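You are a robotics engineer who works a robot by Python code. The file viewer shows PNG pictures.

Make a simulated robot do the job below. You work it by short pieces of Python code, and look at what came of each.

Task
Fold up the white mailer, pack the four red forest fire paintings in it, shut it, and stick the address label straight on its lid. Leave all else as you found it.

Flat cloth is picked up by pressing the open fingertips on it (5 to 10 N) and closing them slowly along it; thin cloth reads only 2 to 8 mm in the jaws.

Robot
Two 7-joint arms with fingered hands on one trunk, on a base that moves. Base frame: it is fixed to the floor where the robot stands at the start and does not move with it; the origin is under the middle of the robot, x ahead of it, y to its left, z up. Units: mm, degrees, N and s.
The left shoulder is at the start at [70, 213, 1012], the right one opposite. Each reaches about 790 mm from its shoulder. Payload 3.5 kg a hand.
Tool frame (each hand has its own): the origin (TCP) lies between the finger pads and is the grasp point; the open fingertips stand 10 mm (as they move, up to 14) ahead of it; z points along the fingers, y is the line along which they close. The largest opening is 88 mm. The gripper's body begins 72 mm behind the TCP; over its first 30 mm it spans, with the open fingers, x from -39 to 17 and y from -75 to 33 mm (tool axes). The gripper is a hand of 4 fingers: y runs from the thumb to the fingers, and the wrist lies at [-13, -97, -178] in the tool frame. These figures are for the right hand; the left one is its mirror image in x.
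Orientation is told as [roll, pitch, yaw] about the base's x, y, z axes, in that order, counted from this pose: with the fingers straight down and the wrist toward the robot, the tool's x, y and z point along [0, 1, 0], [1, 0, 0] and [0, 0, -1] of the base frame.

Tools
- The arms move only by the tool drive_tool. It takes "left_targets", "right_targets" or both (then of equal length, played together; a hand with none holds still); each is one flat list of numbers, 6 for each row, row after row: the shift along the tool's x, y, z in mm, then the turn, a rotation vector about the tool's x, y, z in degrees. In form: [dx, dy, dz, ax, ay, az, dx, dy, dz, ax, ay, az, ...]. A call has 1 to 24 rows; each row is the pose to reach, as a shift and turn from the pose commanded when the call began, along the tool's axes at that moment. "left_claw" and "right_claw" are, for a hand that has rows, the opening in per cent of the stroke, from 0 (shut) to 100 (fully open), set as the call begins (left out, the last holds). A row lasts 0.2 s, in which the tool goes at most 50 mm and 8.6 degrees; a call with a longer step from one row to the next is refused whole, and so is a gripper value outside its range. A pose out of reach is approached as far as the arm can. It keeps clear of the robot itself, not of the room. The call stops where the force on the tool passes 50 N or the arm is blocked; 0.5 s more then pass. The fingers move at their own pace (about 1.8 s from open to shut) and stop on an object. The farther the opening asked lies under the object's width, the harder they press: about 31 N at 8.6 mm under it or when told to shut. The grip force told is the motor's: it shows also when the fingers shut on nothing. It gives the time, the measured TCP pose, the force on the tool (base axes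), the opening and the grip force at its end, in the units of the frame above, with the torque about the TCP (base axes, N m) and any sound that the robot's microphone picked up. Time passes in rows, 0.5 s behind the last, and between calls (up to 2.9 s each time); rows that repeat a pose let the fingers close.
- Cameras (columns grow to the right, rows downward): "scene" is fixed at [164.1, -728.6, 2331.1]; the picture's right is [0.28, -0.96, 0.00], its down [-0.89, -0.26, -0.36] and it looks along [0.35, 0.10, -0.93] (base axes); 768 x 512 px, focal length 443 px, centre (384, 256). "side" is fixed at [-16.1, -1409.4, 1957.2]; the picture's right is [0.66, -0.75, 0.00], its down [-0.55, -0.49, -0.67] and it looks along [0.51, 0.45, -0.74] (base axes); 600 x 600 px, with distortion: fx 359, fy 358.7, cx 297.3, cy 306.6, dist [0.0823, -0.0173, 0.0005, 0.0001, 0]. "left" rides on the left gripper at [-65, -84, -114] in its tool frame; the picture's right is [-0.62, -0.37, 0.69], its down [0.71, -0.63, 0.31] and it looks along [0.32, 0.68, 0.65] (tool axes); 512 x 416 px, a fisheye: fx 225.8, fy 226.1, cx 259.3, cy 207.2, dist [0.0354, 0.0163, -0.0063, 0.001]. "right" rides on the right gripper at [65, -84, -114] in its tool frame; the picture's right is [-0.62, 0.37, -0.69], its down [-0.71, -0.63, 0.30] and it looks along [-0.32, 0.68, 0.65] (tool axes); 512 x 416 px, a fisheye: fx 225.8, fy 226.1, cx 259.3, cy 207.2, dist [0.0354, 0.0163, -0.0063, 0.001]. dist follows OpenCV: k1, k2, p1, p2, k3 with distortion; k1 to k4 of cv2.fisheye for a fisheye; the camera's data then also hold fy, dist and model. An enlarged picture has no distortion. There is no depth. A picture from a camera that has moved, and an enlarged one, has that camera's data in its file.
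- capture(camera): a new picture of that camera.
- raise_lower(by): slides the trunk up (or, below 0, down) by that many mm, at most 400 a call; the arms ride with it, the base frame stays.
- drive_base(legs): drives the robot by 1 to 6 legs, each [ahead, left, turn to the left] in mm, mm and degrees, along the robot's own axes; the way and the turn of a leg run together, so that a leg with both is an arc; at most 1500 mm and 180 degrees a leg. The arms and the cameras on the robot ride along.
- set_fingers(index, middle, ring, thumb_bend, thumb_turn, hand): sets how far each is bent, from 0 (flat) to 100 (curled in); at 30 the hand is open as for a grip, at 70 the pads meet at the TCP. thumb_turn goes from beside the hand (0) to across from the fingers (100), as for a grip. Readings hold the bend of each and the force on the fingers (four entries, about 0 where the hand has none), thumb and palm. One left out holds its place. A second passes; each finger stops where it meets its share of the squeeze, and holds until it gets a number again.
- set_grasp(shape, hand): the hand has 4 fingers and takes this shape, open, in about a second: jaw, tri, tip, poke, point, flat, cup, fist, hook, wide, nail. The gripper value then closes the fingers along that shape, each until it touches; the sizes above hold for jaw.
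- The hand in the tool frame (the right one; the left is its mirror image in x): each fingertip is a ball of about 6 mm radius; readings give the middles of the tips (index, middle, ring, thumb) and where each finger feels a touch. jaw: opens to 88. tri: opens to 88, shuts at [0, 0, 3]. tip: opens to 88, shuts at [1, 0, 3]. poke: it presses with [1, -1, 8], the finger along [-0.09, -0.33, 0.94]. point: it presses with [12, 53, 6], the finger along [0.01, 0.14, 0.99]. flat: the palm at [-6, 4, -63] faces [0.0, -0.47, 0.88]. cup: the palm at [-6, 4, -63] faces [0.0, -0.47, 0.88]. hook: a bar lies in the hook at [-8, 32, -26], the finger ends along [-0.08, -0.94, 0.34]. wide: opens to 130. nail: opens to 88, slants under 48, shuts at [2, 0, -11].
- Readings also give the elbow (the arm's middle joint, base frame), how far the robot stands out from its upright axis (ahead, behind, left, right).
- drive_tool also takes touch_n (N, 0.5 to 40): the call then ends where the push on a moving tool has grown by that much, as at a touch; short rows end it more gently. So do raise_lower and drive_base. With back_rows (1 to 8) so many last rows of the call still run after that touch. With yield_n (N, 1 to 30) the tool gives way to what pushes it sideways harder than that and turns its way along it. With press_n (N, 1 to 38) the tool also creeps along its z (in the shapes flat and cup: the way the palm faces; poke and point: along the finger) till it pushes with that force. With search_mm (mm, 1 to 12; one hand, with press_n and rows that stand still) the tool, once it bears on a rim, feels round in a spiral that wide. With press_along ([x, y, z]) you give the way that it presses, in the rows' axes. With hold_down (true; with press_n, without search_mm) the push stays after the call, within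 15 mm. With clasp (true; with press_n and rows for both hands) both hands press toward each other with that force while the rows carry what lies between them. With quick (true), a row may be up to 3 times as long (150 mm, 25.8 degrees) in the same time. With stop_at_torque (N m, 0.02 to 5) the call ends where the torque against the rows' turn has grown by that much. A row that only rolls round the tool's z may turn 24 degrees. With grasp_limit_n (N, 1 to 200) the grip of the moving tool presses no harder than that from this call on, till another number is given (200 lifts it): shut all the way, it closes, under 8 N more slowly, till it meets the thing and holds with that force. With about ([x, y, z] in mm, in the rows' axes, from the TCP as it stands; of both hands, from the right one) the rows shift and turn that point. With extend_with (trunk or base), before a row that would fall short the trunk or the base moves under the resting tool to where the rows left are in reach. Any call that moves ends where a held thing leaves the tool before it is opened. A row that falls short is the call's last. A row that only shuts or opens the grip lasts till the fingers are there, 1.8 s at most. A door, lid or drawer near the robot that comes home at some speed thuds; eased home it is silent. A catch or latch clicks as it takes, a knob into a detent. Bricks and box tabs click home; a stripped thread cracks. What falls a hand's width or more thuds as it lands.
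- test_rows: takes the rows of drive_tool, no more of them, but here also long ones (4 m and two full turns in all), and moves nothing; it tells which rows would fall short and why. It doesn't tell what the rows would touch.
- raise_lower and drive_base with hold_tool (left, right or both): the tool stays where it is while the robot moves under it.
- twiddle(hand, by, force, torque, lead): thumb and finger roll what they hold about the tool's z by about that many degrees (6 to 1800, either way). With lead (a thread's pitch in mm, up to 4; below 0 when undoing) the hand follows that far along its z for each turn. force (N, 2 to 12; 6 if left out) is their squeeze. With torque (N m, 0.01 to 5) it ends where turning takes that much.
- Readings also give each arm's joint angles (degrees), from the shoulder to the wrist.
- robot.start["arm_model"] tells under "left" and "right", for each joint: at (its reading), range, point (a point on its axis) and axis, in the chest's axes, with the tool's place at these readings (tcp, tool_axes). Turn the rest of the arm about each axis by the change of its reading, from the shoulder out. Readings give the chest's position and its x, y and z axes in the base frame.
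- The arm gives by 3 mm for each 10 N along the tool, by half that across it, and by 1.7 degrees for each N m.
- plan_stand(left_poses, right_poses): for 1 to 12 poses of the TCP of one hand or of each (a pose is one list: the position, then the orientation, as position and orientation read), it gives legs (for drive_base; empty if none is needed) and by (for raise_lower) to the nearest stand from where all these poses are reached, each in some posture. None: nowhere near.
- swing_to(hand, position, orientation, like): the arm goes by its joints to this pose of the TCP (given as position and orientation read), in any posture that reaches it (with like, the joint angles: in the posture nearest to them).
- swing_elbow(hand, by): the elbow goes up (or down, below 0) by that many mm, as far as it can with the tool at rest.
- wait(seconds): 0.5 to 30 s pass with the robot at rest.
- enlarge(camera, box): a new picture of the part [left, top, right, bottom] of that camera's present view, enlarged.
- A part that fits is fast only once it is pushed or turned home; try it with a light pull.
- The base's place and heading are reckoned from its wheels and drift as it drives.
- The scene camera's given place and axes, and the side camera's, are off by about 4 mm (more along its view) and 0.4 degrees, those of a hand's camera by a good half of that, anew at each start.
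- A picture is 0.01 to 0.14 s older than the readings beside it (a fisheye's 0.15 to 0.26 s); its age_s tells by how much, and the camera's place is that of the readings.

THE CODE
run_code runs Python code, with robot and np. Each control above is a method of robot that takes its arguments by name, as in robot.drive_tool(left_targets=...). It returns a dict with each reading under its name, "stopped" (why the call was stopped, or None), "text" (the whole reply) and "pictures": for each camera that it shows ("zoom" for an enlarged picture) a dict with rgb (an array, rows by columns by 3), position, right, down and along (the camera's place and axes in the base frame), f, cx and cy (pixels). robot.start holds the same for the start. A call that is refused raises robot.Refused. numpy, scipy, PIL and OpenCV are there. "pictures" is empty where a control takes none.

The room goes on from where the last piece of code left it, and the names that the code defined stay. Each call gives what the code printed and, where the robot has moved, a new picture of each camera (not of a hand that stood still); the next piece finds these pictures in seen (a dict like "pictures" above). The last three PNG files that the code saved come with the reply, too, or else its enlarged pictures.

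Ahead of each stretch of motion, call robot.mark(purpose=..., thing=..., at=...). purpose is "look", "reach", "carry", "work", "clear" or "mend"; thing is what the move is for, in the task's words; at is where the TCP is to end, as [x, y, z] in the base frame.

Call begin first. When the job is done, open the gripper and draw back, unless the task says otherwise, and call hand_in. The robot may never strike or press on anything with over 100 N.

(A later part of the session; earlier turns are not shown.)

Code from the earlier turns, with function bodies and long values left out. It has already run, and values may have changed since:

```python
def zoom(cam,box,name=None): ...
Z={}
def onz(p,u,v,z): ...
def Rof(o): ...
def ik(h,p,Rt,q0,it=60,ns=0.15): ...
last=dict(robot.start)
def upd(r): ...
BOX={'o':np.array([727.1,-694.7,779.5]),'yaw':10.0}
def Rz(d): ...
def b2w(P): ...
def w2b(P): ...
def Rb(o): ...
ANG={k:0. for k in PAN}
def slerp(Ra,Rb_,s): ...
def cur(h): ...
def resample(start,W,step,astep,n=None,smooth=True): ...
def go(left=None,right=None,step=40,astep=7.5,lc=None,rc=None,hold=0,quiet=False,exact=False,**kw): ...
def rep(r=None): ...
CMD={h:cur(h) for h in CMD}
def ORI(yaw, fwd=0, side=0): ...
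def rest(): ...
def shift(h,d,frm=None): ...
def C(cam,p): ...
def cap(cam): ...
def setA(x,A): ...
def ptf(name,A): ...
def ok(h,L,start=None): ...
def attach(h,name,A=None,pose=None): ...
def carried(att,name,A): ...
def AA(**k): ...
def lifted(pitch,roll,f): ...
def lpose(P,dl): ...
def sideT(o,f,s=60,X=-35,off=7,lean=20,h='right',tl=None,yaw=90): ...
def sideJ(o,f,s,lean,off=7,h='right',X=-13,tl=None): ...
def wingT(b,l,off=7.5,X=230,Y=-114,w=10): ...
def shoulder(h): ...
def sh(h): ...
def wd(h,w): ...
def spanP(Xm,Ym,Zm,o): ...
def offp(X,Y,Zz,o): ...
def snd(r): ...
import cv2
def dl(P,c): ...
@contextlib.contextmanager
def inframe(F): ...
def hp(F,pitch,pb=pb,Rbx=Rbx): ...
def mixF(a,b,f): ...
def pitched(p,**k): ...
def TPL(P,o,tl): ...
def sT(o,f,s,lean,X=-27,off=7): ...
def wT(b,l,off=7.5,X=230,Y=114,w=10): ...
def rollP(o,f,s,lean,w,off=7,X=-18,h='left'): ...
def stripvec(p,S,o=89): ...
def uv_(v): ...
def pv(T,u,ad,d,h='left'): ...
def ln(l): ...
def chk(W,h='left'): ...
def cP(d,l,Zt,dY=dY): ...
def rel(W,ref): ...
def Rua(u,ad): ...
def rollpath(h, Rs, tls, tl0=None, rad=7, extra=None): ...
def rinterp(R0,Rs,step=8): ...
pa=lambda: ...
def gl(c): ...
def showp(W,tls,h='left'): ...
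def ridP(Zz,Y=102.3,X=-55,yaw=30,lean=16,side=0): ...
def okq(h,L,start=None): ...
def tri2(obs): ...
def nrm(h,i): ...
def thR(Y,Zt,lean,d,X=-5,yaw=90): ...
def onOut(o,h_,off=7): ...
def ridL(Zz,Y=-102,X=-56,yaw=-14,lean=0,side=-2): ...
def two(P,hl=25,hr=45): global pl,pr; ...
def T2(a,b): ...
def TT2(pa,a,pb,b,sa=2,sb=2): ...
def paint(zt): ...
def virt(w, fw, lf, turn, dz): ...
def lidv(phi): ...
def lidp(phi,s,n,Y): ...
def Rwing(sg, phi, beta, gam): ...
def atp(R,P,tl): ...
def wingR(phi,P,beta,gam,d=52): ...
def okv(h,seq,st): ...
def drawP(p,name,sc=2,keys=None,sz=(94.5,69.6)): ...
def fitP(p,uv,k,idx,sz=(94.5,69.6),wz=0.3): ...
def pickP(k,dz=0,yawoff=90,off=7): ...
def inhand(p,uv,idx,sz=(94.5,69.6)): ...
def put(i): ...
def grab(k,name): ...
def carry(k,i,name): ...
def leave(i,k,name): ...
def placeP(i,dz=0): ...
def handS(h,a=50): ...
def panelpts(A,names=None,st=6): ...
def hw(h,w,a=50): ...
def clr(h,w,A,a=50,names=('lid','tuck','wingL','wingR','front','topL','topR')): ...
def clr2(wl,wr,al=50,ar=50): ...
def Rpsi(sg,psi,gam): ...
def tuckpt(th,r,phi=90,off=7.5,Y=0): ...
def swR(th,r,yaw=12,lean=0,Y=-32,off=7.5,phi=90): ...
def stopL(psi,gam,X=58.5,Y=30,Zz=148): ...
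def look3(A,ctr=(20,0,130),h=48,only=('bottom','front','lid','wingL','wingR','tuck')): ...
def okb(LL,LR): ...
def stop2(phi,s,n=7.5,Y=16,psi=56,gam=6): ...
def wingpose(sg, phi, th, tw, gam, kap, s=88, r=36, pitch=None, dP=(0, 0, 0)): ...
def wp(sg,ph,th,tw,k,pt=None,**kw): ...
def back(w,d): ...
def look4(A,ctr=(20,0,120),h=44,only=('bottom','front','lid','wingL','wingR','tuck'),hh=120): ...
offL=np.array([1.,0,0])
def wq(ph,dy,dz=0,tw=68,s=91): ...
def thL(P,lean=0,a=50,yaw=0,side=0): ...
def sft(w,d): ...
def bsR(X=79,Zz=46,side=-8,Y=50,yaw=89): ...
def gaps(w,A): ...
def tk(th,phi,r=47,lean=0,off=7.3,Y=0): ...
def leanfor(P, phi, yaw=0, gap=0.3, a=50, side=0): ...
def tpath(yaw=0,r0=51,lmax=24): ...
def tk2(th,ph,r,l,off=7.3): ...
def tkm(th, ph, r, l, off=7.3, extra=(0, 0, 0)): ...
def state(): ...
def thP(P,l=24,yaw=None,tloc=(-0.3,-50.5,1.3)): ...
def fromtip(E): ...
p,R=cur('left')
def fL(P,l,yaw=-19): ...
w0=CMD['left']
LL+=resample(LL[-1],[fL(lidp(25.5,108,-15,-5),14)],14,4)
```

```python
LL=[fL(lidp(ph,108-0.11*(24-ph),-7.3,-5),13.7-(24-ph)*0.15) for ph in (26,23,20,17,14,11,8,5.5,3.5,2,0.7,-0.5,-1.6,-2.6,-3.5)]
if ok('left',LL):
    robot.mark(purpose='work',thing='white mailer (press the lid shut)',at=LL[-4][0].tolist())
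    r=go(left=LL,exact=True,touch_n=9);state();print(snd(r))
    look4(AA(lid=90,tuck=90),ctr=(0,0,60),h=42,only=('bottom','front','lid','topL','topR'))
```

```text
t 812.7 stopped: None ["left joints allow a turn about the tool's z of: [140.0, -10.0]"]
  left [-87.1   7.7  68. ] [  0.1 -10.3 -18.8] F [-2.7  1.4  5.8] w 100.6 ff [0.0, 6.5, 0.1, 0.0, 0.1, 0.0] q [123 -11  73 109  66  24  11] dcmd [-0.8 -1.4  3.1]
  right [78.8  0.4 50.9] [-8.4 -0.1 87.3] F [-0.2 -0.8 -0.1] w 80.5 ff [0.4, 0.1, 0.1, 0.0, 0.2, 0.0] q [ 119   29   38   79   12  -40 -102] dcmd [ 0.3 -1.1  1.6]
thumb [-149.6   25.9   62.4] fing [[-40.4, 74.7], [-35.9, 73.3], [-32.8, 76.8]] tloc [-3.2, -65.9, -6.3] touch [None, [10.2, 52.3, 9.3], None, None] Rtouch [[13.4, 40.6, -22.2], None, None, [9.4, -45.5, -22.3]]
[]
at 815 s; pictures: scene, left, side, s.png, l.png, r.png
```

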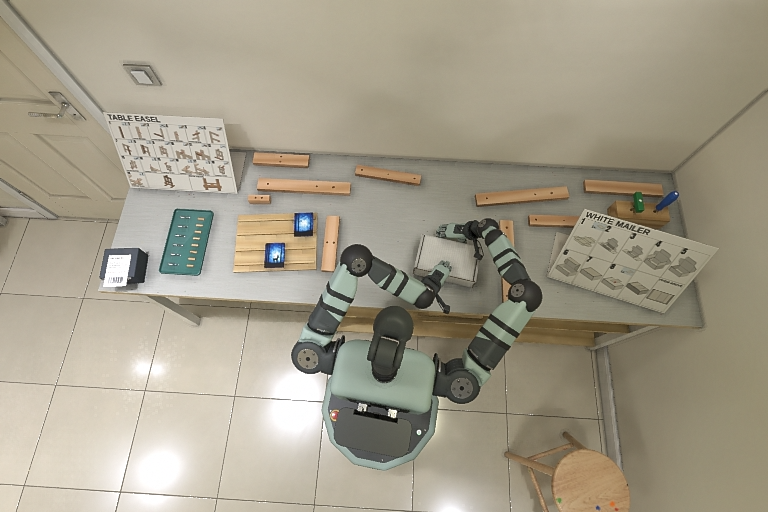

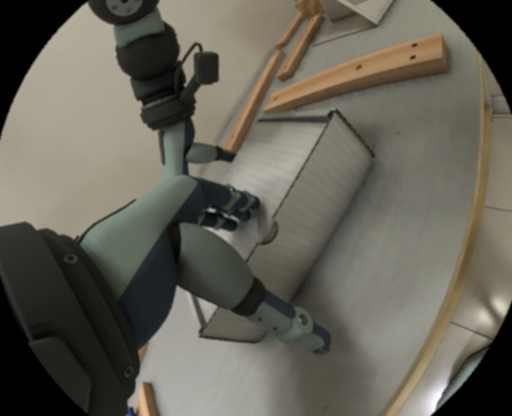

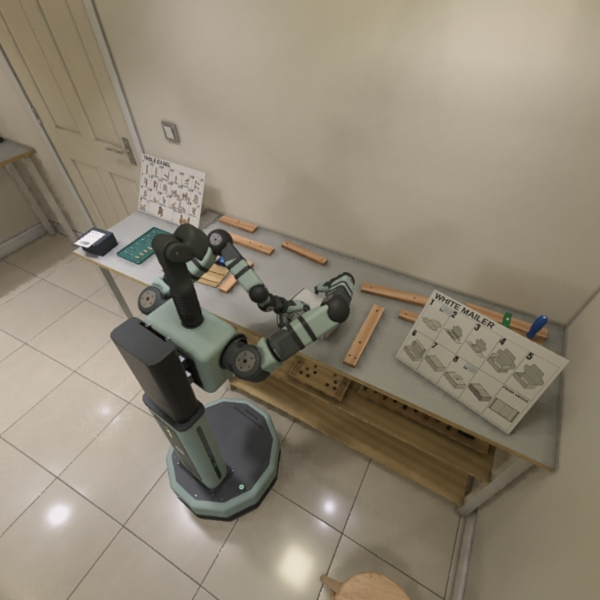

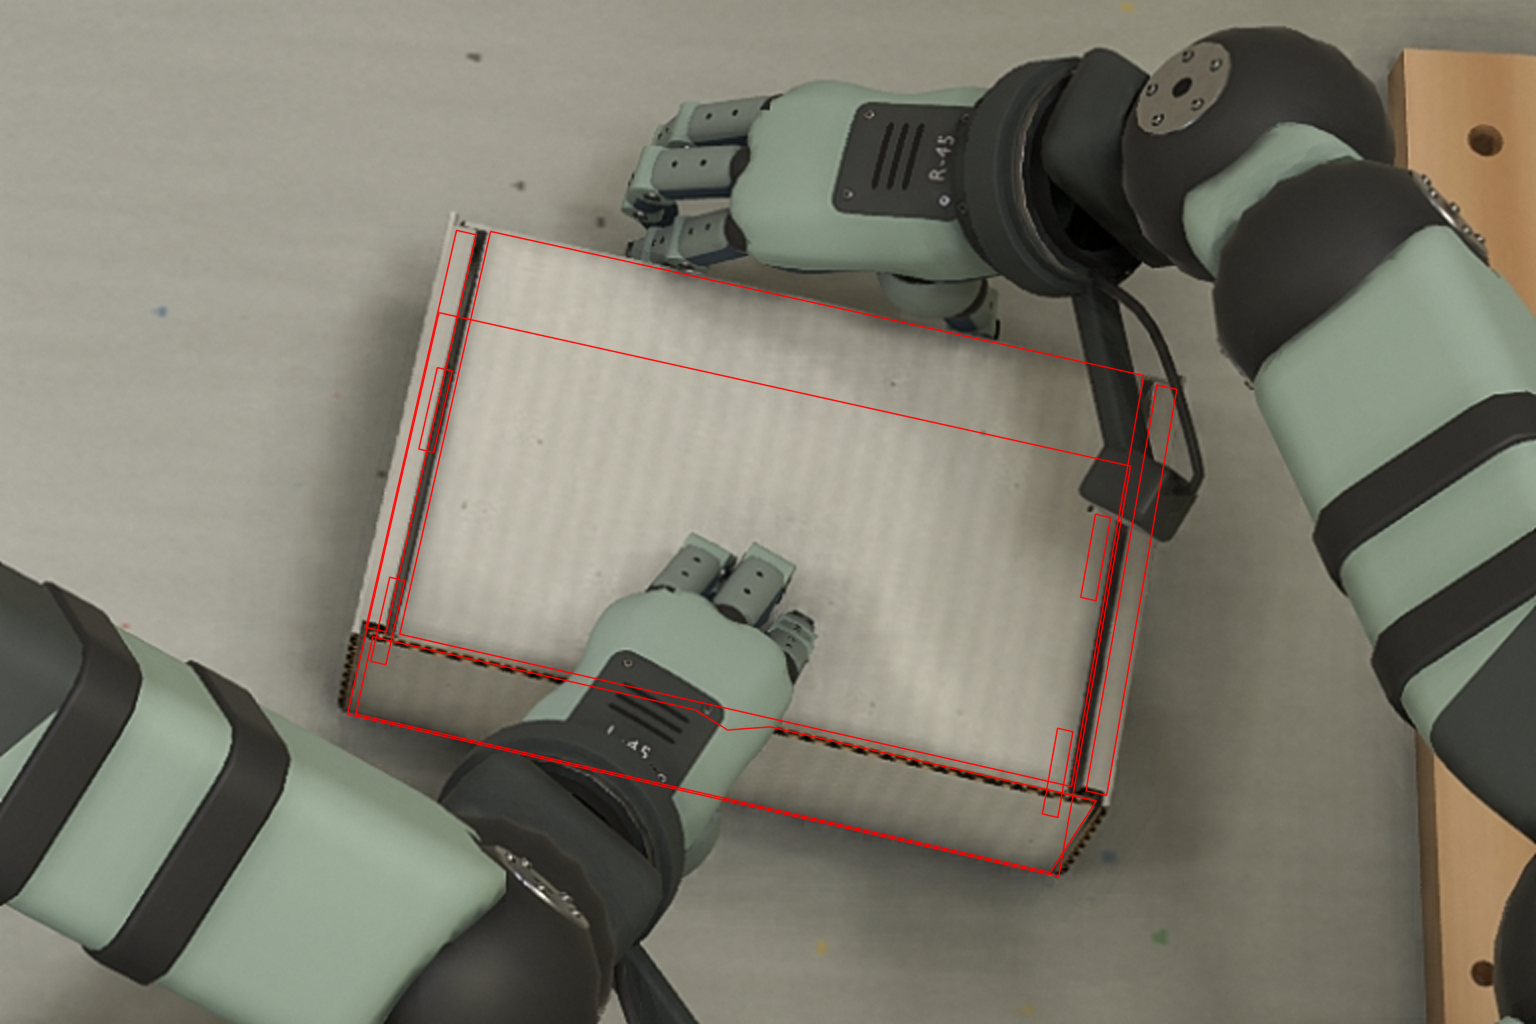

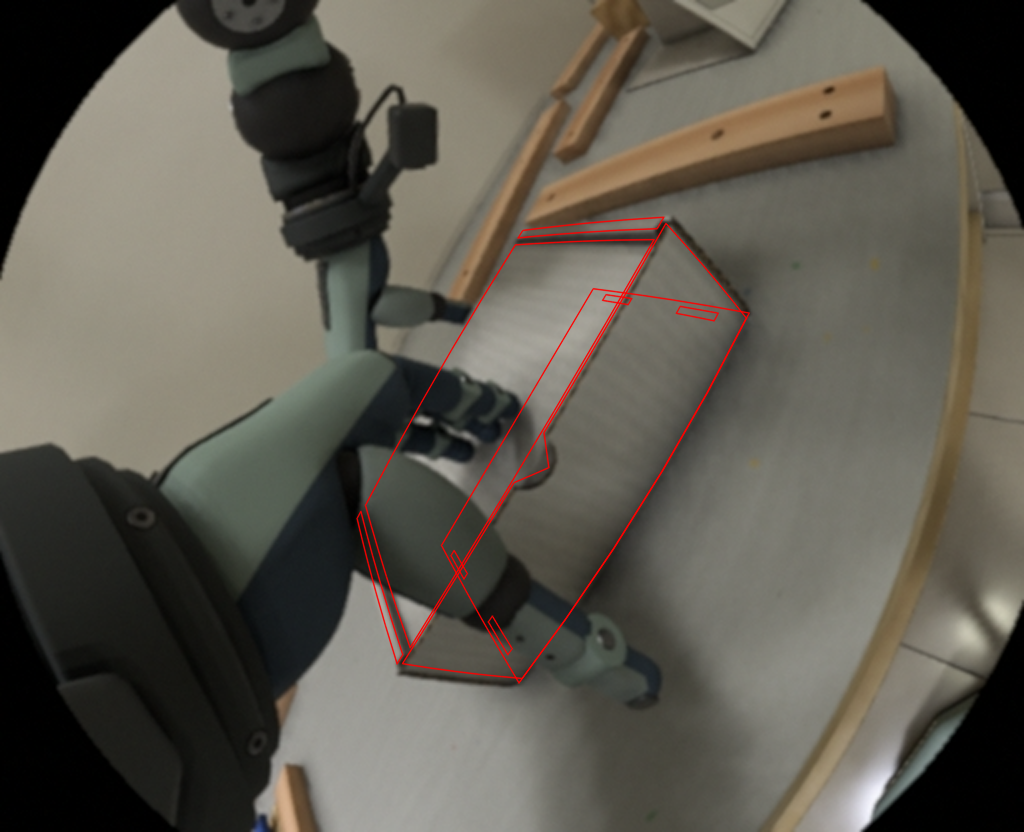

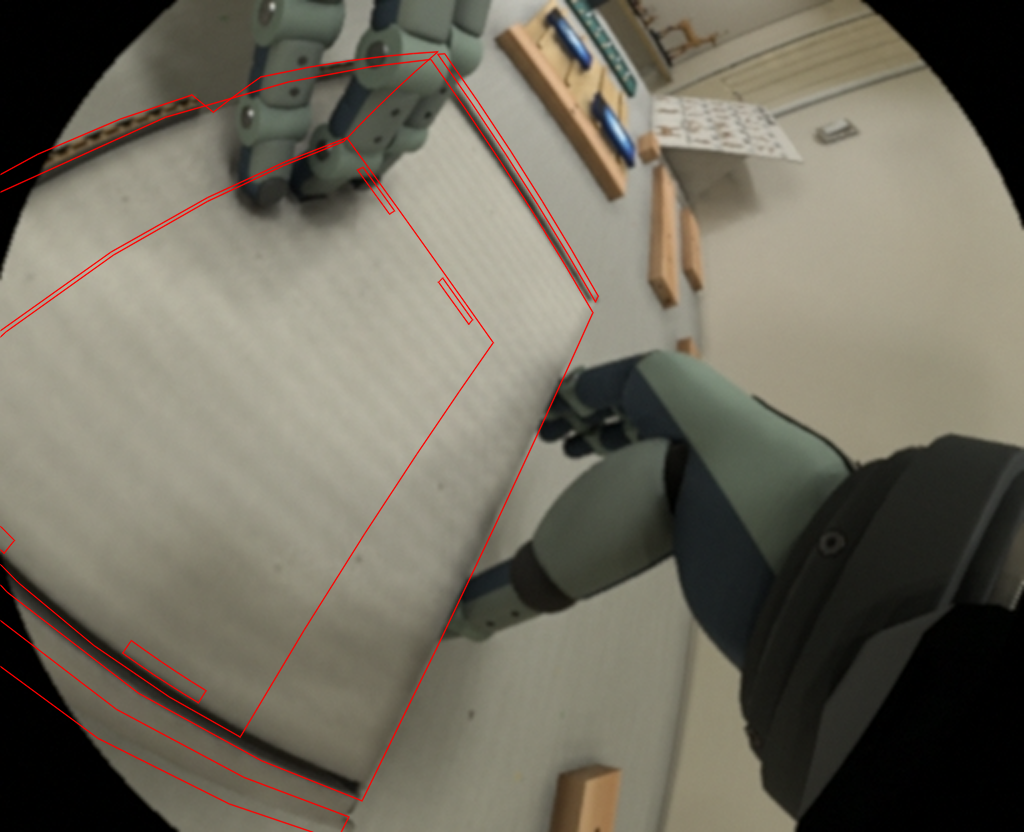

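```python
Z['ls']=C('scene',zoom('scene',[85,238,166,292],'a.png'))
Z['ld']=C('side',zoom('side',[65,212,130,277],'b.png'))
Z['sheet']=C('scene',zoom('scene',[630,262,699,308],'c.png'))
```

```text
at 818 s; pictures: a.png, b.png, c.png
```

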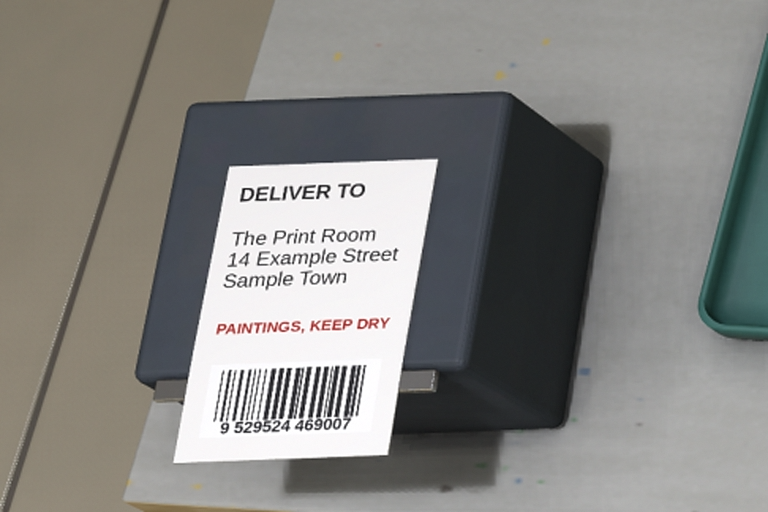

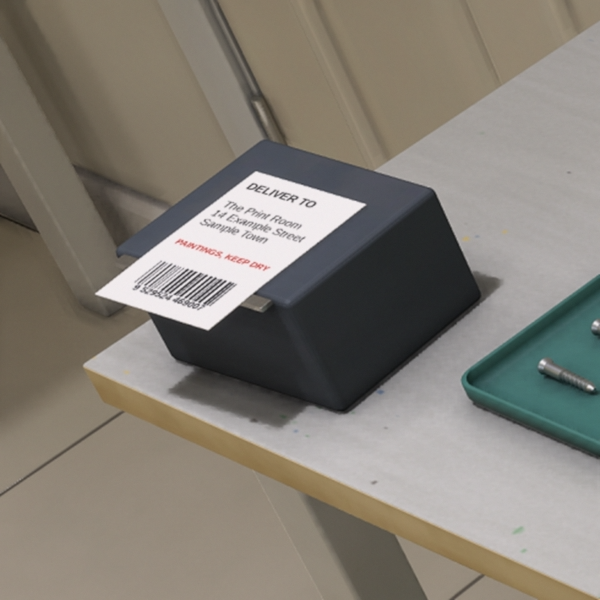

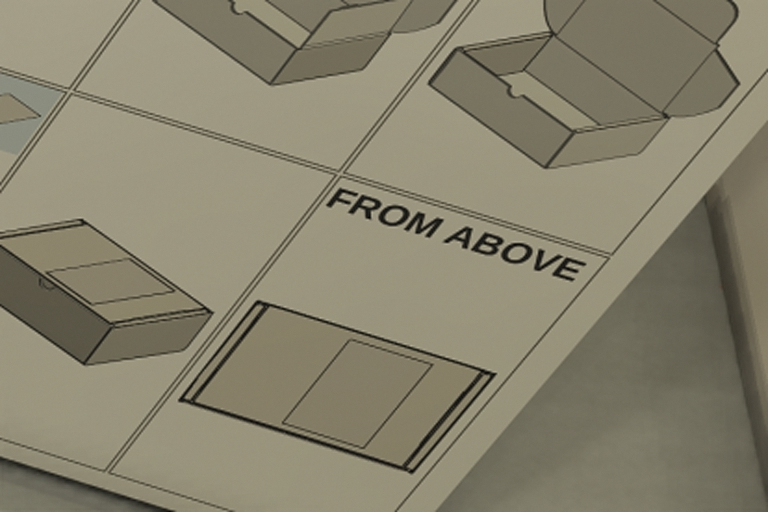

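```python
pa,pb=Z['ls'],Z['ld']
pairs={'TL':((229,166),(252,171)),'TR':((438,159),(365,203)),'BR':((387,455),(207,329)),'BL':((174,463),(95,293)),
'dTL':((190,102),(266,139)),'dTR':((511,93),(435,190)),'dFR':((468,366),(286,303)),'dFRb':((563,428),(345,411)),'dBRb':((602,165),(481,297)),'plateR':((437,389),(263,309)),'tablecorner':((123,498),(82,366))}
LB={}
for k,(a,b) in pairs.items():
    P,e=tri2([(pa,*a),(pb,*b)]);LB[k]=P;print(k,P.round(1),e)
print('w',np.linalg.norm(LB['TL']-LB['TR']),np.linalg.norm(LB['BL']-LB['BR']),'l',np.linalg.norm(LB['TL']-LB['BL']),np.linalg.norm(LB['TR']-LB['BR']))
d=(LB['TL']+LB['TR']-LB['BL']-LB['BR']);print('heading',np.degrees(np.arctan2(d[1],d[0])),np.degrees(np.arcsin(d[2]/np.linalg.norm(d))))
Hm=cv2.getPerspectiveTransform(np.float32([[259,301],[495,374],[412,472],[180,401]]),np.float32([[68,108.5],[68,-108.5],[-68,-108.5],[-68,108.5]]))
print(cv2.perspectiveTransform(np.float32([[[350,339],[433,365],[364,448],[282,423]]]),Hm))
print(last['robot x, y, heading'],[ (k,last[k]) for k in last if 'stands' in k or 'trunk' in k])
```

```text
TL [460.2 331.5 872.6] [0.6, 0.6]
TR [483.9 257.9 873.5] [1.1, 1.1]
BR [375.4 223.2 871.5] [1.3, 1.3]
BL [352.3 295.4 871.4] [1.6, 1.6]
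dTL [481.3 361.  868.1] [1.6, 1.6]
dTR [516.5 247.  869.1] [1.3, 1.3]
dFR [413.  210.1 873. ] [0.5, 0.5]
dFRb [414.1 211.7 799.2] [2.2, 2.2]
dBRb [515.6 247.2 797.9] [1.6, 1.6]
plateR [403.  218.2 870.6] [1.2, 1.2]
tablecorner [343.9 363.  793. ] [1.3, 1.3]
w 77.4236892427091 75.82221722577573 l 113.79671308901649 113.93942580125331
heading 18.10391519407489 0.8212576944929445
[[[ 57.4  19.3]
  [ 57.  -57.4]
  [-57.6 -57.6]
  [-57.7  19. ]]]
[257.7, -718.7, 5.4] [('trunk travel left (down, up)', [-609.0, 231.0]), ('stands out', [620.0, 265.0, 274.0, 420.0])]
at 818 s; pictures: none, as the robot has not moved
```

```python
rest()
wl,wr=CMD['left'],CMD['right']
LL=[sft(wl,[0,0,8]),sft(wl,[-1,2,22]),sft(wl,[-3,10,45]),sft(wl,[-6,28,70])]
LR=[sft(wr,[6,0,3]),sft(wr,[13,-2,18]),sft(wr,[17,-8,45]),sft(wr,[15,-22,75])]
print(okb(LL,LR))
if okb(LL,LR)==['every row is in reach']:
    robot.mark(purpose='clear',thing='white mailer',at=LL[-1][0].tolist())
    r=go(left=LL,right=LR,exact=True,lc=100,grasp_limit_n=18);print(snd(r));rest()
    ANG.update(lid=90,tuck=90)
    look4(AA(),ctr=(0,0,60),h=42,only=('bottom','front','lid','topL','topR'))
```

```text
['every row is in reach']
t 822.7 stopped: None ["left joints allow a turn about the tool's z of: [150.0, -30.0]", "right joints allow a turn about the tool's z of: [170.0, -60.0]"]
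  left [-91.9  36.3 136.4] [  0.   -9.6 -18.8] F [-0.8  0.3 -0.6] w 82.4 ff [0.0, 0.0, 0.0, 0.1, 0.0, 0.0] q [130  -2  81 115  69  15   8] dcmd [ 0.1  0.1 -1.2]
  right [ 92.3 -21.2 124.9] [-8.4 -0.1 87.3] F [-0.8  0.   0.1] w 80.9 ff [0.0, 0.1, 0.1, 0.0, 0.0, 0.0] q [ 126   29   36   73   14  -52 -101] dcmd [-0.7 -0.9  0.1]
[]
at 825 s; pictures: scene, right, left, side, s.png, l.png, r.png
```

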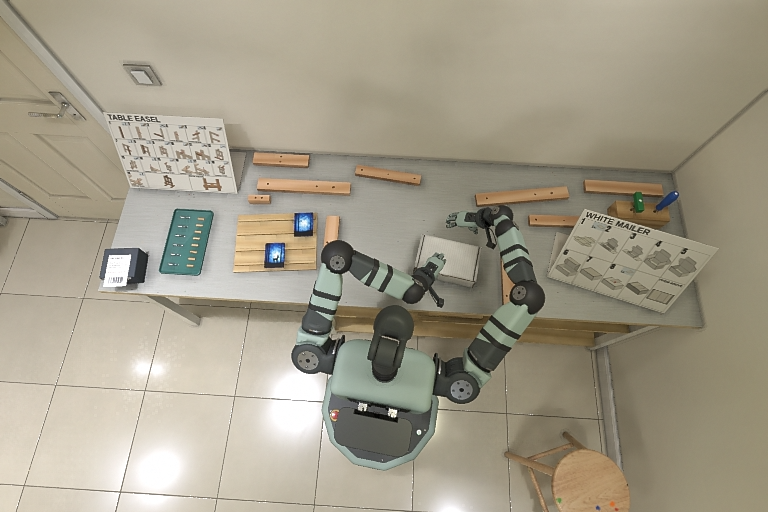

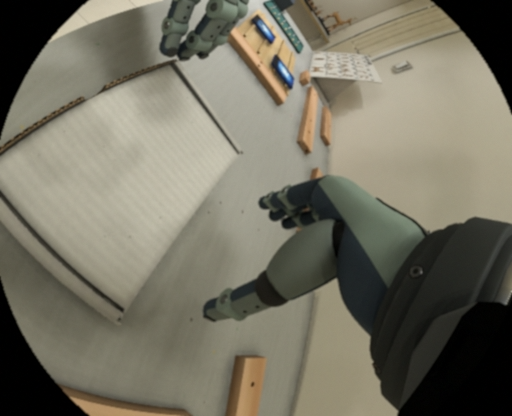

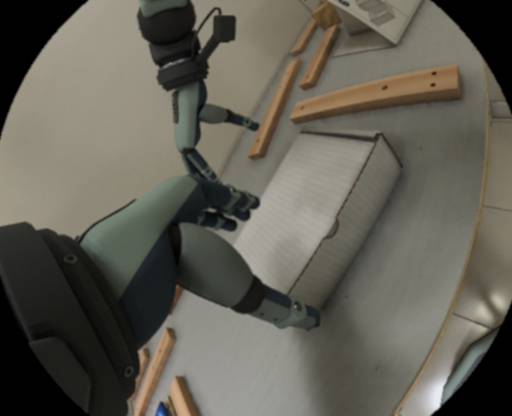

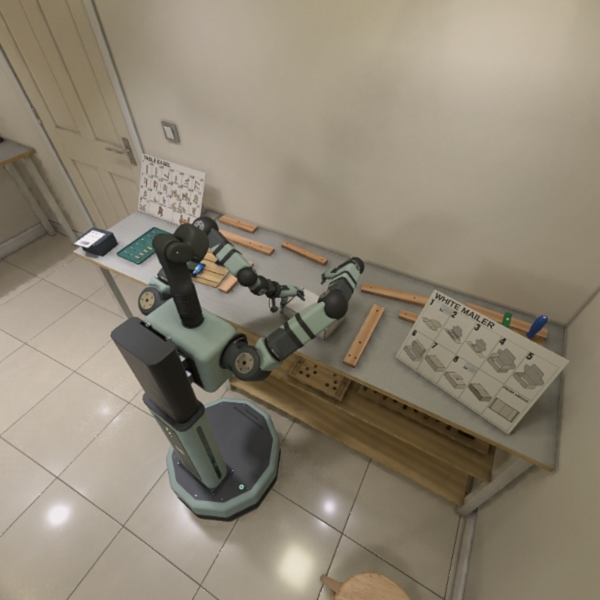

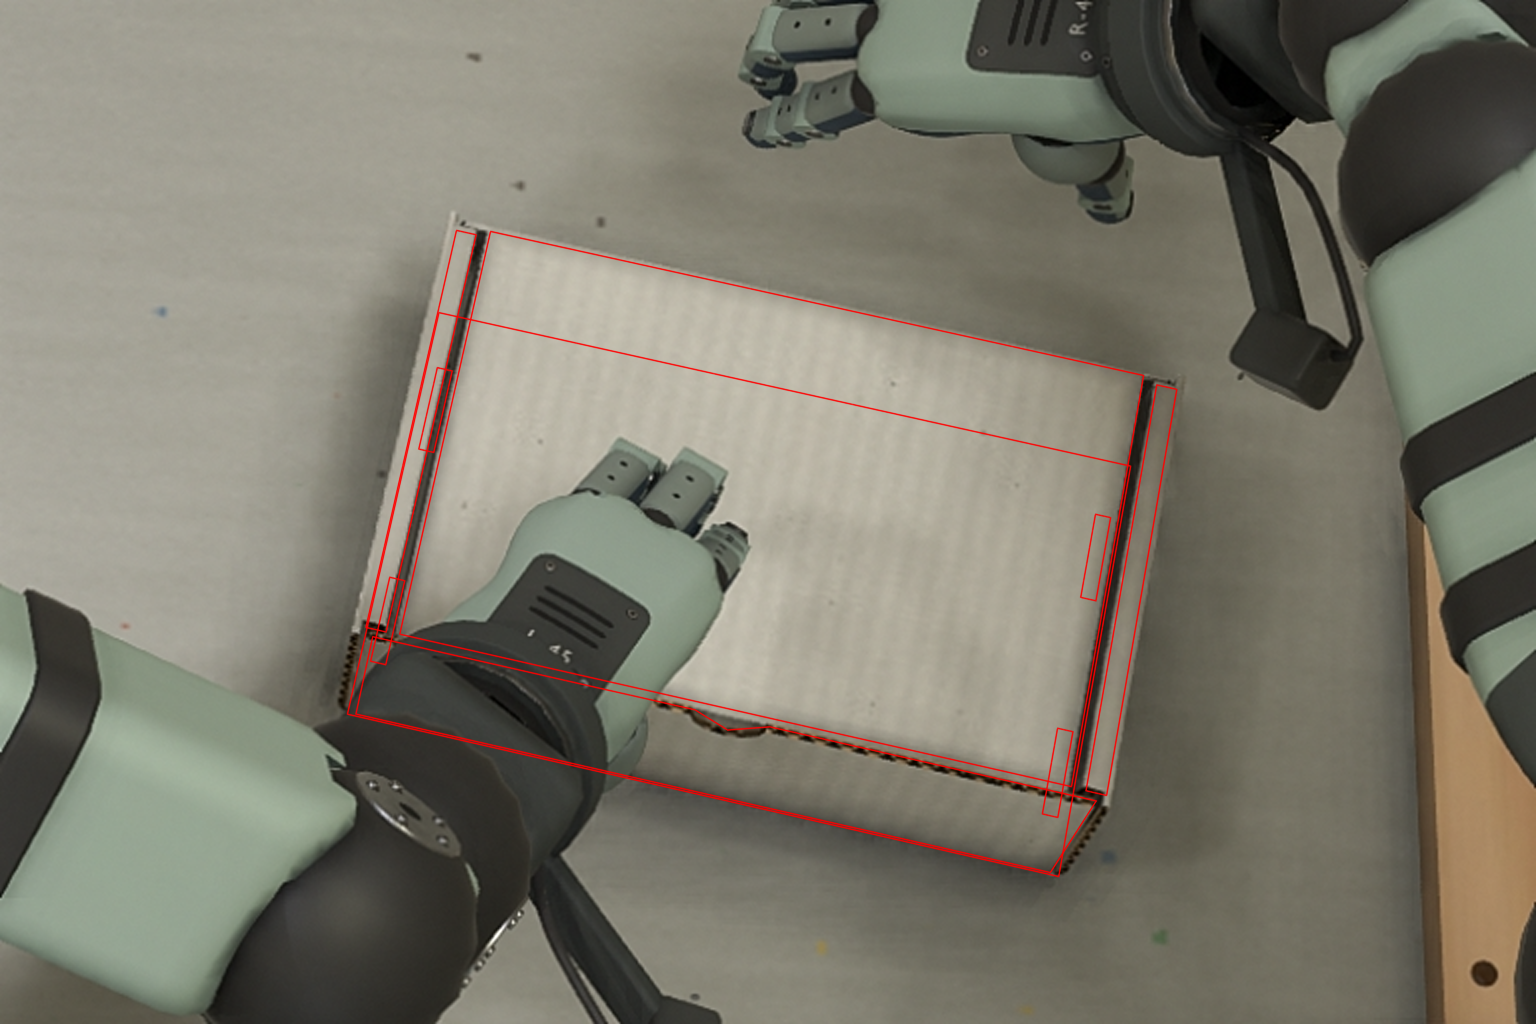

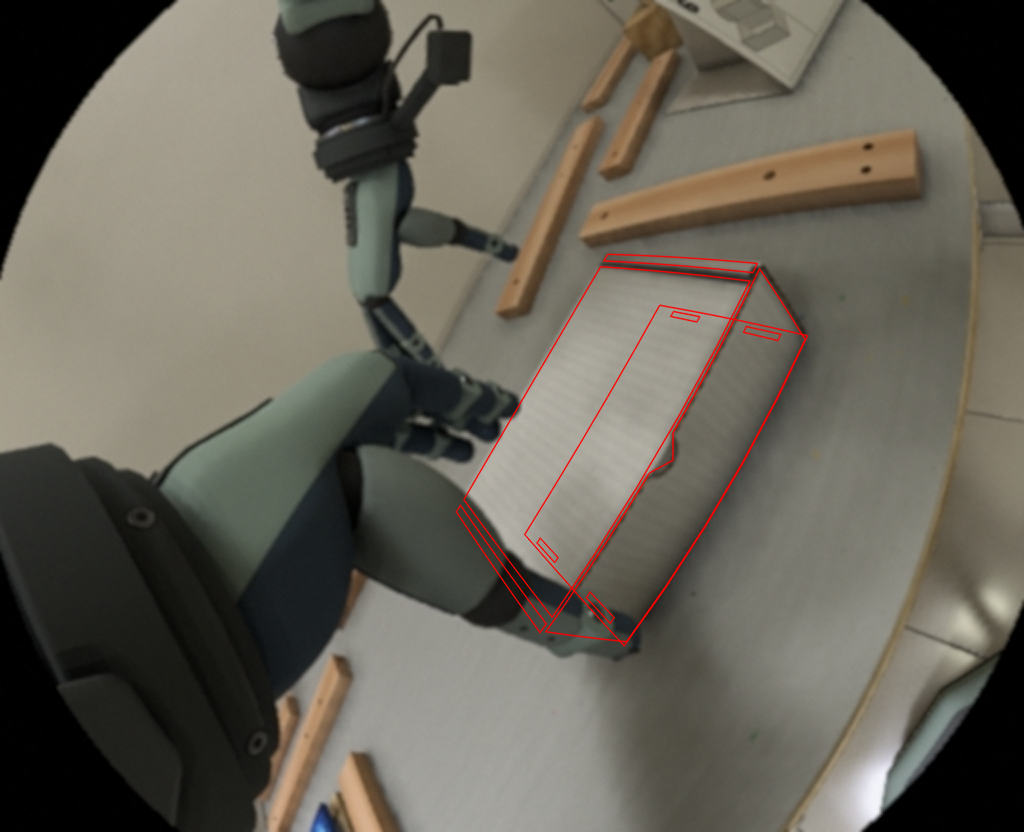

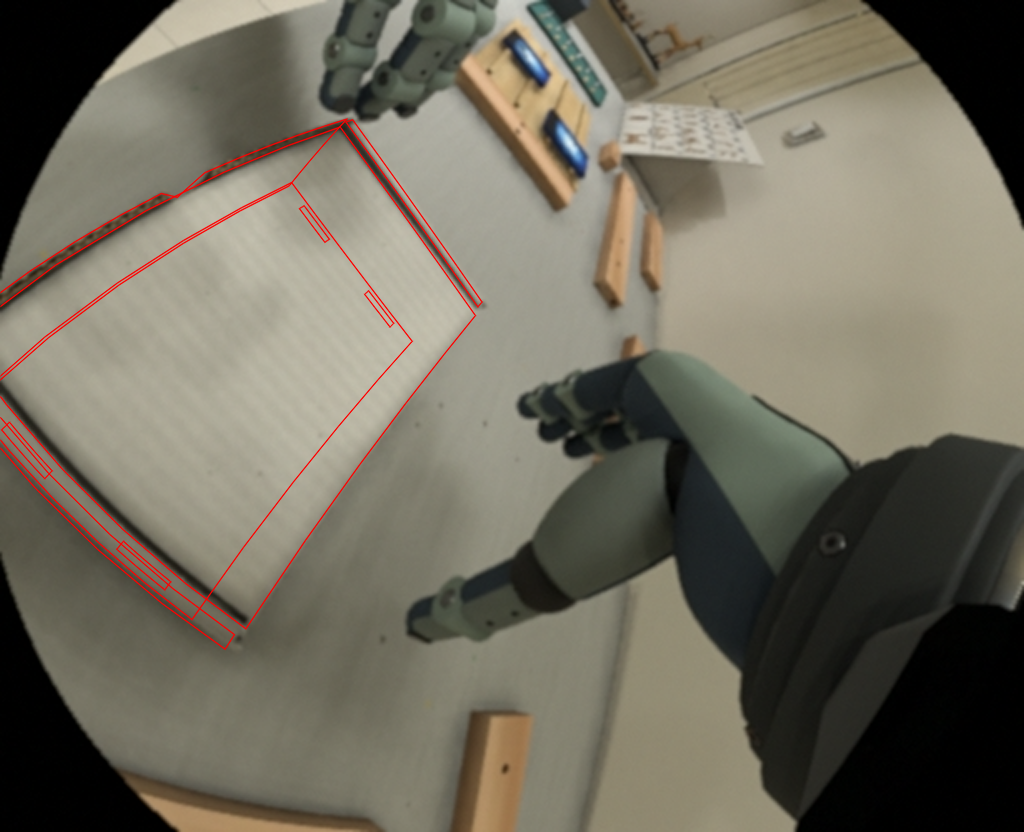

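```python
import types
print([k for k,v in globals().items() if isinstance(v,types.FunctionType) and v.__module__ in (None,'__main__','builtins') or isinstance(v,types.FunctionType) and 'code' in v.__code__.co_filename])
am=robot.start['arm_model']['left'];print(am)
ps=cap('scene')
for n,(u,v,z) in {'leg1':(505,455,0),'leg2':(565,433,0),'seat':(590,485,460),'baseR':(438,415,200),'baseL':(322,400,200),'baseB':(385,470,200),'tleg':(198,323,0),'shelfL':(335,333,200),'tedge1':(99,291,800),'tedge2':(703,327,800)}.items(): print(n,onz(ps,u,v,z).round())
print({k:last[k] for k in last if 'chest' in k or 'elbow' in k})
```

```text
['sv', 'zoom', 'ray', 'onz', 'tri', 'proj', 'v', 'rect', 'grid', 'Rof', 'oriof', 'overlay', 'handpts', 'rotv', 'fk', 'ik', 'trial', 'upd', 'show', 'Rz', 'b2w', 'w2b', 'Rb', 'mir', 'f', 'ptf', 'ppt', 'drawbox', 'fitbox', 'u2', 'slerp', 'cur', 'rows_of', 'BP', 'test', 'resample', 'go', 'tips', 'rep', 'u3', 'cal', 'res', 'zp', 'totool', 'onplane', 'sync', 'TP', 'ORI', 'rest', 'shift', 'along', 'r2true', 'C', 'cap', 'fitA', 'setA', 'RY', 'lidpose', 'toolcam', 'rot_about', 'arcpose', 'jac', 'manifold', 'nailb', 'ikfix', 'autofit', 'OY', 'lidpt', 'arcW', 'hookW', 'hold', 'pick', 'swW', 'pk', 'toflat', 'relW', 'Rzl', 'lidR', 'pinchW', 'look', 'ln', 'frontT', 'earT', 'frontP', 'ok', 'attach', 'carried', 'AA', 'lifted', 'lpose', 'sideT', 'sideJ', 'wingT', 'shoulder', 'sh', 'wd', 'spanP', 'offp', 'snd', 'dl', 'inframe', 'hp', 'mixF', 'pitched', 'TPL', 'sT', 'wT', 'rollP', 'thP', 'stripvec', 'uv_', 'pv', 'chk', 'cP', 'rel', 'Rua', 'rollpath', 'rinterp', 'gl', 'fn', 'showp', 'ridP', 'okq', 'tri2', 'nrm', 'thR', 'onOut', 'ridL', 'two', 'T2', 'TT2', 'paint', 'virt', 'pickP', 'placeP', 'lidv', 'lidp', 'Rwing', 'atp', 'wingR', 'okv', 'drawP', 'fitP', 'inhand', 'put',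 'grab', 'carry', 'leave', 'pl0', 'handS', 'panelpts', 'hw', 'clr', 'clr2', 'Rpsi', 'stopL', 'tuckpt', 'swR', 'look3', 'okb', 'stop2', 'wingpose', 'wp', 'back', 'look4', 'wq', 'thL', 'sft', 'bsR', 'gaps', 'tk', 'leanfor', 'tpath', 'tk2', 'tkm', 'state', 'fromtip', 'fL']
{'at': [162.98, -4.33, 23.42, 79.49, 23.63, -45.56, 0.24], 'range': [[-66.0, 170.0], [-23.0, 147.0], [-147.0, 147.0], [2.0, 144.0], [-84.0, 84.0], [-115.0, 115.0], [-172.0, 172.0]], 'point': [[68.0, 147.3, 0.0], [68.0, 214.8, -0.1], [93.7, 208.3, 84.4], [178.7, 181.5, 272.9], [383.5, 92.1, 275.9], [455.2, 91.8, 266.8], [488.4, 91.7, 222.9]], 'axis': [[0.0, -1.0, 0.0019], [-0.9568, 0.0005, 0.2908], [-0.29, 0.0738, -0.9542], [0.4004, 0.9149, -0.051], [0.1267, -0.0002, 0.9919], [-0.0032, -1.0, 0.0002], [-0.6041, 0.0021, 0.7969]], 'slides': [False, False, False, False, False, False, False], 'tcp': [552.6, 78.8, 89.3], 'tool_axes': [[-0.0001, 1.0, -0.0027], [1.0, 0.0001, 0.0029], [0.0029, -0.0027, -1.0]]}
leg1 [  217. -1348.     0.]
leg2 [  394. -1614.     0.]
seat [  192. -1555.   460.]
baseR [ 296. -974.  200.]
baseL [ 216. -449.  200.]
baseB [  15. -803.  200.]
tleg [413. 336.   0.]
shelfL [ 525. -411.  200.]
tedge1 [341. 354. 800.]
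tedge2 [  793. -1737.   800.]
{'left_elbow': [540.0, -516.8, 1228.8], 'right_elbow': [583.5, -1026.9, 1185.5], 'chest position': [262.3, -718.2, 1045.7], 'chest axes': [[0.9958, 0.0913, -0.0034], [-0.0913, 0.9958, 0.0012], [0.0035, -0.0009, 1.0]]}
at 827 s; pictures: none, as the robot has not moved
```

```python
def RW(yaw,fwd,side=0): return Rz(yaw)@Rof([side,-fwd,0])
LN=(LB['BL']+LB['BR'])/2;LN[2]=872;LH=18.1
hv=Rz(LH)@[1,0,0]
wG=(LN+9*hv,RW(LH,90))
tau=14
wPl=(b2w([59-105*np.cos(np.radians(tau)),-19,70.5+105*np.sin(np.radians(tau))]),RW(BOX['yaw'],90-tau))
wRp=atp(RW(BOX['yaw']+35,25),[45,-19,77],[-2,49.5,2.6])
def ikw(h,w,st,q0=None):
    x,y,hd,dz=st;c=np.array([x,y,1045.7+dz])+Rz(hd)@[4.6,0,0];Rc=Rz(hd)
    q,err,mg,pts=ik(h,Rc.T@(w[0]-c),Rc.T@w[1],q0 if q0 is not None else [60,20,40,90,0,0,0],it=120)
    el=c+Rc@pts[3];wr=c+Rc@pts[5]
    ed=lambda P:(P[:2]-np.array([341,354]))@np.array([0.977,0.211])
    return np.round(q).astype(int),round(err,1),round(mg),'elbow',el.round(),'past edge',round(ed(el)),round(ed(wr)),'wd',round(np.linalg.norm(wr-c-Rc@[68,215 if h=='left' else -215,0]))
def leg(st):
    x0,y0,h0=last['robot x, y, heading'];d=Rz(-h0)@[st[0]-x0,st[1]-y0,0];return d[0],d[1],st[2]-h0,st[3]
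print('present',ikw('left',CMD['left'],(257.7,-718.7,5.4,0),last['left_joint angles']),last['left_joint angles'],last['left_elbow'])
for st in [(-85,-216,13,0),(-85,-216,13,-100),(-60,-150,13,0),(-20,-250,25,0),(-20,-250,25,-100),(-100,-100,10,0)]:
    print(st,ikw('left',wG,st),okq('left',[virt(wG,*leg(st))])[:170])
for st in [(150,-780,5,0),(150,-780,5,-100),(130,-780,-5,0),(110,-720,-5,0),(110,-720,-5,-100),(170,-720,-10,0)]:
    print(st,ikw('left',wPl,st),okq('left',[virt(wPl,*leg(st))])[:170]);print('   R',ikw('right',wRp,st,last['right_joint angles']),okq('right',[virt(wRp,*leg(st))])[:100])
```

```text
present (array([136,  -4,  74, 114,  61,  12,   9]), np.float64(0.0), 19, 'elbow', array([ 522., -526., 1251.]), 'past edge', -9, -8, 'wd', 356) [130.0, -1.9, 80.6, 114.6, 68.9, 14.8, 8.1] [540.0, -516.8, 1228.8]
(-85, -216, 13, 0) (array([  21,   53,  117,   88,  -78,   -7, -126]), np.float64(0.0), 6, 'elbow', array([-30., 243., 866.]), 'past edge', -386, -167, 'wd', 431) left hand would fall short: row 1 (row 1: the arm would meet the robot's body; short by 326.0 mm and 55.0 degrees; another posture of the arm reaches the last pose; with 
(-85, -216, 13, -100) (array([  35,   67,  108,  106,  -77,    7, -132]), np.float64(0.0), 7, 'elbow', array([-34., 283., 835.]), 'past edge', -382, -167, 'wd', 376) left hand would fall short: row 1 (row 1: joint 4, 5 at its end (1 is at the shoulder); short by 306.0 mm and 52.0 degrees; another posture of the arm reaches the last po
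(-60, -150, 13, 0) (array([  13,   50,  121,  102,  -78,  -10, -142]), np.float64(0.0), 6, 'elbow', array([-26., 294., 846.]), 'past edge', -371, -167, 'wd', 387) left hand would fall short: row 1 (row 1: the arm would meet the robot's body; short by 296.0 mm and 58.0 degrees; another posture of the arm reaches the last pose; with 
(-20, -250, 25, 0) (array([  28,   51,  111,   86,  -73,  -11, -122]), np.float64(0.0), 11, 'elbow', array([-37., 211., 866.]), 'past edge', -400, -167, 'wd', 438) left hand would fall short: row 1 (row 1: the arm would meet the robot's body; short by 270.0 mm and 51.0 degrees; another posture of the arm reaches the last pose; with 
(-20, -250, 25, -100) (array([  43,   63,  101,  104,  -71,    3, -126]), np.float64(0.0), 13, 'elbow', array([-48., 250., 833.]), 'past edge', -402, -167, 'wd', 385) left hand would fall short: row 1 (row 1: the arm would meet the robot's body; short by 243.0 mm and 46.0 degrees; another posture of the arm reaches the last pose; with 
(-100, -100, 10, 0) (array([ 99,  10,  -1, 111,   2, 115,   2]), np.float64(117.5), 0, 'elbow', array([ 213.,  224., 1065.]), 'past edge', -153, -183, 'wd', 381) left hand would fall short: row 1 (row 1: the arm would meet the robot's body; short by 280.0 mm and 59.0 degrees; another posture of the arm reaches the last pose; with 
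(150, -780, 5, 0) (array([ 94, -15,  50,  82,  26, 105, -25]), np.float64(0.0), 8, 'elbow', array([ 491., -633., 1048.]), 'past edge', -62, -58, 'wd', 477) left hand would fall short: row 1 (row 1: the arm would meet the robot's body; short by 100.0 mm and 42.0 degrees; another posture of the arm reaches the last pose; with 
   R (array([109,  46,  53,  99,   6,  12, -72]), np.float64(0.0), 45, 'elbow', array([  473., -1159.,  1104.]), 'past edge', -190, 34, 'wd', 427) every row is in reach
(150, -780, 5, -100) (array([104,  -7,  63,  93,  30, 102, -33]), np.float64(0.0), 13, 'elbow', array([ 492., -597., 1003.]), 'past edge', -53, -58, 'wd', 444) left hand would fall short: row 1 (row 1: the arm would meet the robot's body; short by 89.0 mm and 36.0 degrees; another posture of the arm reaches the last pose; with e
   R (array([117,  48,  64,  99,  24,   6, -67]), np.float64(0.0), 45, 'elbow', array([  456., -1167.,  1035.]), 'past edge', -208, 34, 'wd', 423) every row is in reach
(130, -780, -5, 0) (array([ 95,  -2,  48,  89,  22, 109, -28]), np.float64(0.0), 6, 'elbow', array([ 511., -632., 1054.]), 'past edge', -42, -58, 'wd', 457) left hand would fall short: row 1 (row 1: the arm would meet the robot's body; short by 131.0 mm and 43.0 degrees; another posture of the arm reaches the last pose; with 
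   R (array([104,  26,  56,  82,   5,   3, -69]), np.float64(0.0), 49, 'elbow', array([  444., -1129.,  1099.]), 'past edge', -212, 34, 'wd', 484) every row is in reach
(110, -720, -5, 0) (array([ 91, -13,  50,  71,  26, 101, -27]), np.float64(0.0), 10, 'elbow', array([ 476., -623., 1034.]), 'past edge', -74, -58, 'wd', 507) left hand would fall short: row 1 (row 1: the arm would meet the robot's body; short by 123.0 mm and 40.0 degrees; another posture of the arm reaches the last pose; with 
   R (array([103,  30,  53,  74,   1,  -6, -72]), np.float64(0.0), 53, 'elbow', array([  416., -1086.,  1093.]), 'past edge', -231, 34, 'wd', 504) every row is in reach
(110, -720, -5, -100) (array([102,  -6,  62,  82,  29,  99, -36]), np.float64(0.0), 16, 'elbow', array([ 483., -591.,  992.]), 'past edge', -61, -58, 'wd', 476) left hand would fall short: row 1 (row 1: the arm would meet the robot's body; short by 108.0 mm and 34.0 degrees; another posture of the arm reaches the last pose; with 
   R (array([113,  31,  59,  75,  13, -12, -69]), np.float64(0.0), 54, 'elbow', array([  400., -1089.,  1039.]), 'past edge', -246, 34, 'wd', 500) every row is in reach
(170, -720, -10, 0) (array([ 89, -23,   6,  91,  84,  -5, 108]), np.float64(457.4), 0, 'elbow', array([ 524., -684., 1015.]), 'past edge', -40, 10, 'wd', 419) left hand would fall short: row 1 (row 1: the arm would meet the robot's body; short by 123.0 mm and 49.0 degrees; the last pose is in reach with the trunk moved by -50.0
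   R (array([106,  31,  54,  88,   2,   1, -73]), np.float64(0.0), 54, 'elbow', array([  437., -1115.,  1103.]), 'past edge', -216, 34, 'wd', 463) every row is in reach
at 834 s; pictures: scene, side
```

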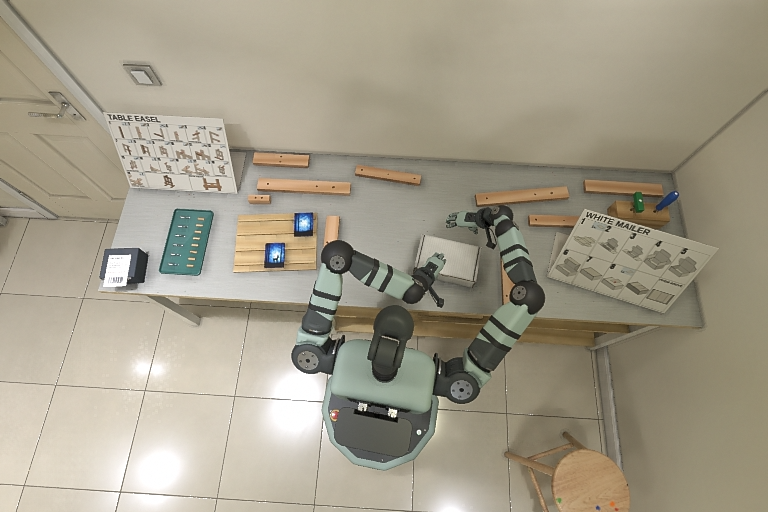

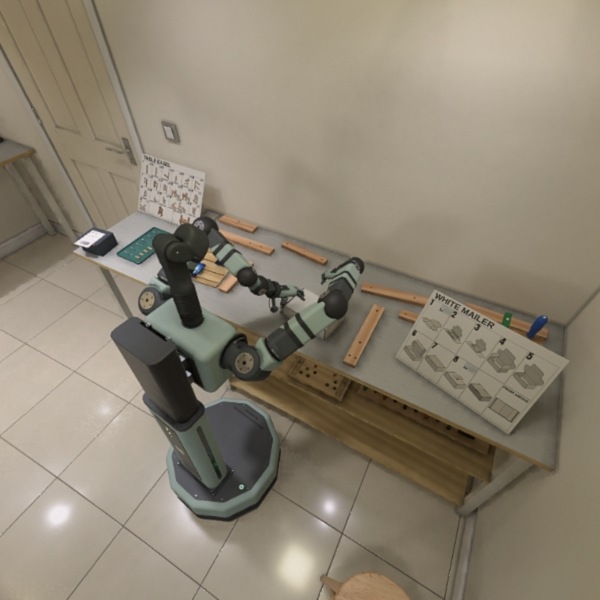

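```python
def standfor(w,a,b,psi,shz):
    yaw=np.degrees(np.arctan2(w[1][1,2],w[1][0,2]));hd=yaw-psi
    o=w[0]-Rz(hd)@[a+72.6,b+215,0];return (round(o[0]),round(o[1]),round(hd,1),shz-1046)
w0=CMD['left']
def approach(st,w,d=90):
    L=leg(st);pre=virt(back(w,d),*L);fin=virt(w,*L)
    mid=((w0[0]+pre[0])/2+Rz(5)@[20,0,20],slerp(w0[1],pre[1],0.45))
    return [mid,pre,fin]
for shz in (950,880):
  for a in (620,690):
    for b,psi in ((0,0),(100,10),(-80,-10),(100,-10)):
        st=standfor(wG,a,b,psi,shz);k=ikw('left',wG,st,[110,10,40,60,20,80,-20])
        print(shz,a,b,psi,st,k[0],k[2],k[4],k[-1],okq('left',approach(st,wG))[:110])
```

```text
950 620 0 0 (-219, -157, np.float64(18.1), -96) [110   2   3  84  13 101  11] 14 [  53.  166. 1025.] 475 left hand would fall short: row 2 (row 2: joint 6 at its end (1 is at the shoulder); short by 16.0 mm and 4.0 
950 620 100 10 (-269, -147, np.float64(8.1), -96) [110  10  -1  82   9  99   7] 16 [  45.  168. 1021.] 483 left hand would fall short: row 2, 3 (row 2: the arm would meet the robot's body; short by 187.0 mm and 41.0 d
950 620 -80 -10 (-175, -183, np.float64(28.1), -96) [109  -6   3  82  17 100  18] 15 [  56.  145. 1020.] 481 left hand would fall short: row 2 (row 2: joint 6 at its end (1 is at the shoulder); short by 6.0 mm and 2.0 d
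950 620 100 -10 (-90, -342, np.float64(28.1), -96) [104   2 -26  76  -3 101  27] 14 [119.  40. 996.] 501 every row is in reach
950 690 0 0 (-286, -179, np.float64(18.1), -96) [100   3  -2  58 -17  85 -13] 26 [ -8. 154. 972.] 541 every row is in reach
950 690 100 10 (-338, -157, np.float64(8.1), -96) [99 10 -1 56 -7 83 -7] 32 [-16. 160. 968.] 547 every row is in reach
950 690 -80 -10 (-237, -216, np.float64(28.1), -96) [ 96  -1  -3  51 -35  80 -26] 22 [-11. 144. 953.] 547 every row is in reach
950 690 100 -10 (-152, -375, np.float64(28.1), -96) [ 91  13 -19  39 -34  78  -4] 36 [ 27.  51. 929.] 564 every row is in reach
880 620 0 0 (-219, -157, np.float64(18.1), -166) [122   1   2  91  14  96  12] 19 [  35.  157. 1010.] 454 every row is in reach
880 620 100 10 (-269, -147, np.float64(8.1), -166) [121   9  -3  88  10  94   8] 21 [  27.  161. 1007.] 462 every row is in reach
880 620 -80 -10 (-175, -183, np.float64(28.1), -166) [121  -7   2  89  14  95  17] 16 [  40.  133. 1006.] 461 every row is in reach
880 620 100 -10 (-90, -342, np.float64(28.1), -166) [114  -1 -31  82  -9  97  27] 18 [116.  20. 977.] 481 every row is in reach
880 690 0 0 (-286, -179, np.float64(18.1), -166) [111   4  -2  66 -20  81 -17] 27 [-19. 155. 958.] 523 every row is in reach
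880 690 100 10 (-338, -157, np.float64(8.1), -166) [111  11  -2  64  -9  80 -10] 34 [-26. 160. 956.] 529 every row is in reach
880 690 -80 -10 (-237, -216, np.float64(28.1), -166) [107   0  -1  59 -38  77 -30] 23 [-19. 147. 940.] 529 every row is in reach
880 690 100 -10 (-152, -375, np.float64(28.1), -166) [103  12 -22  49 -39  76  -7] 35 [ 28.  47. 920.] 547 every row is in reach
at 839 s; pictures: scene, side
```

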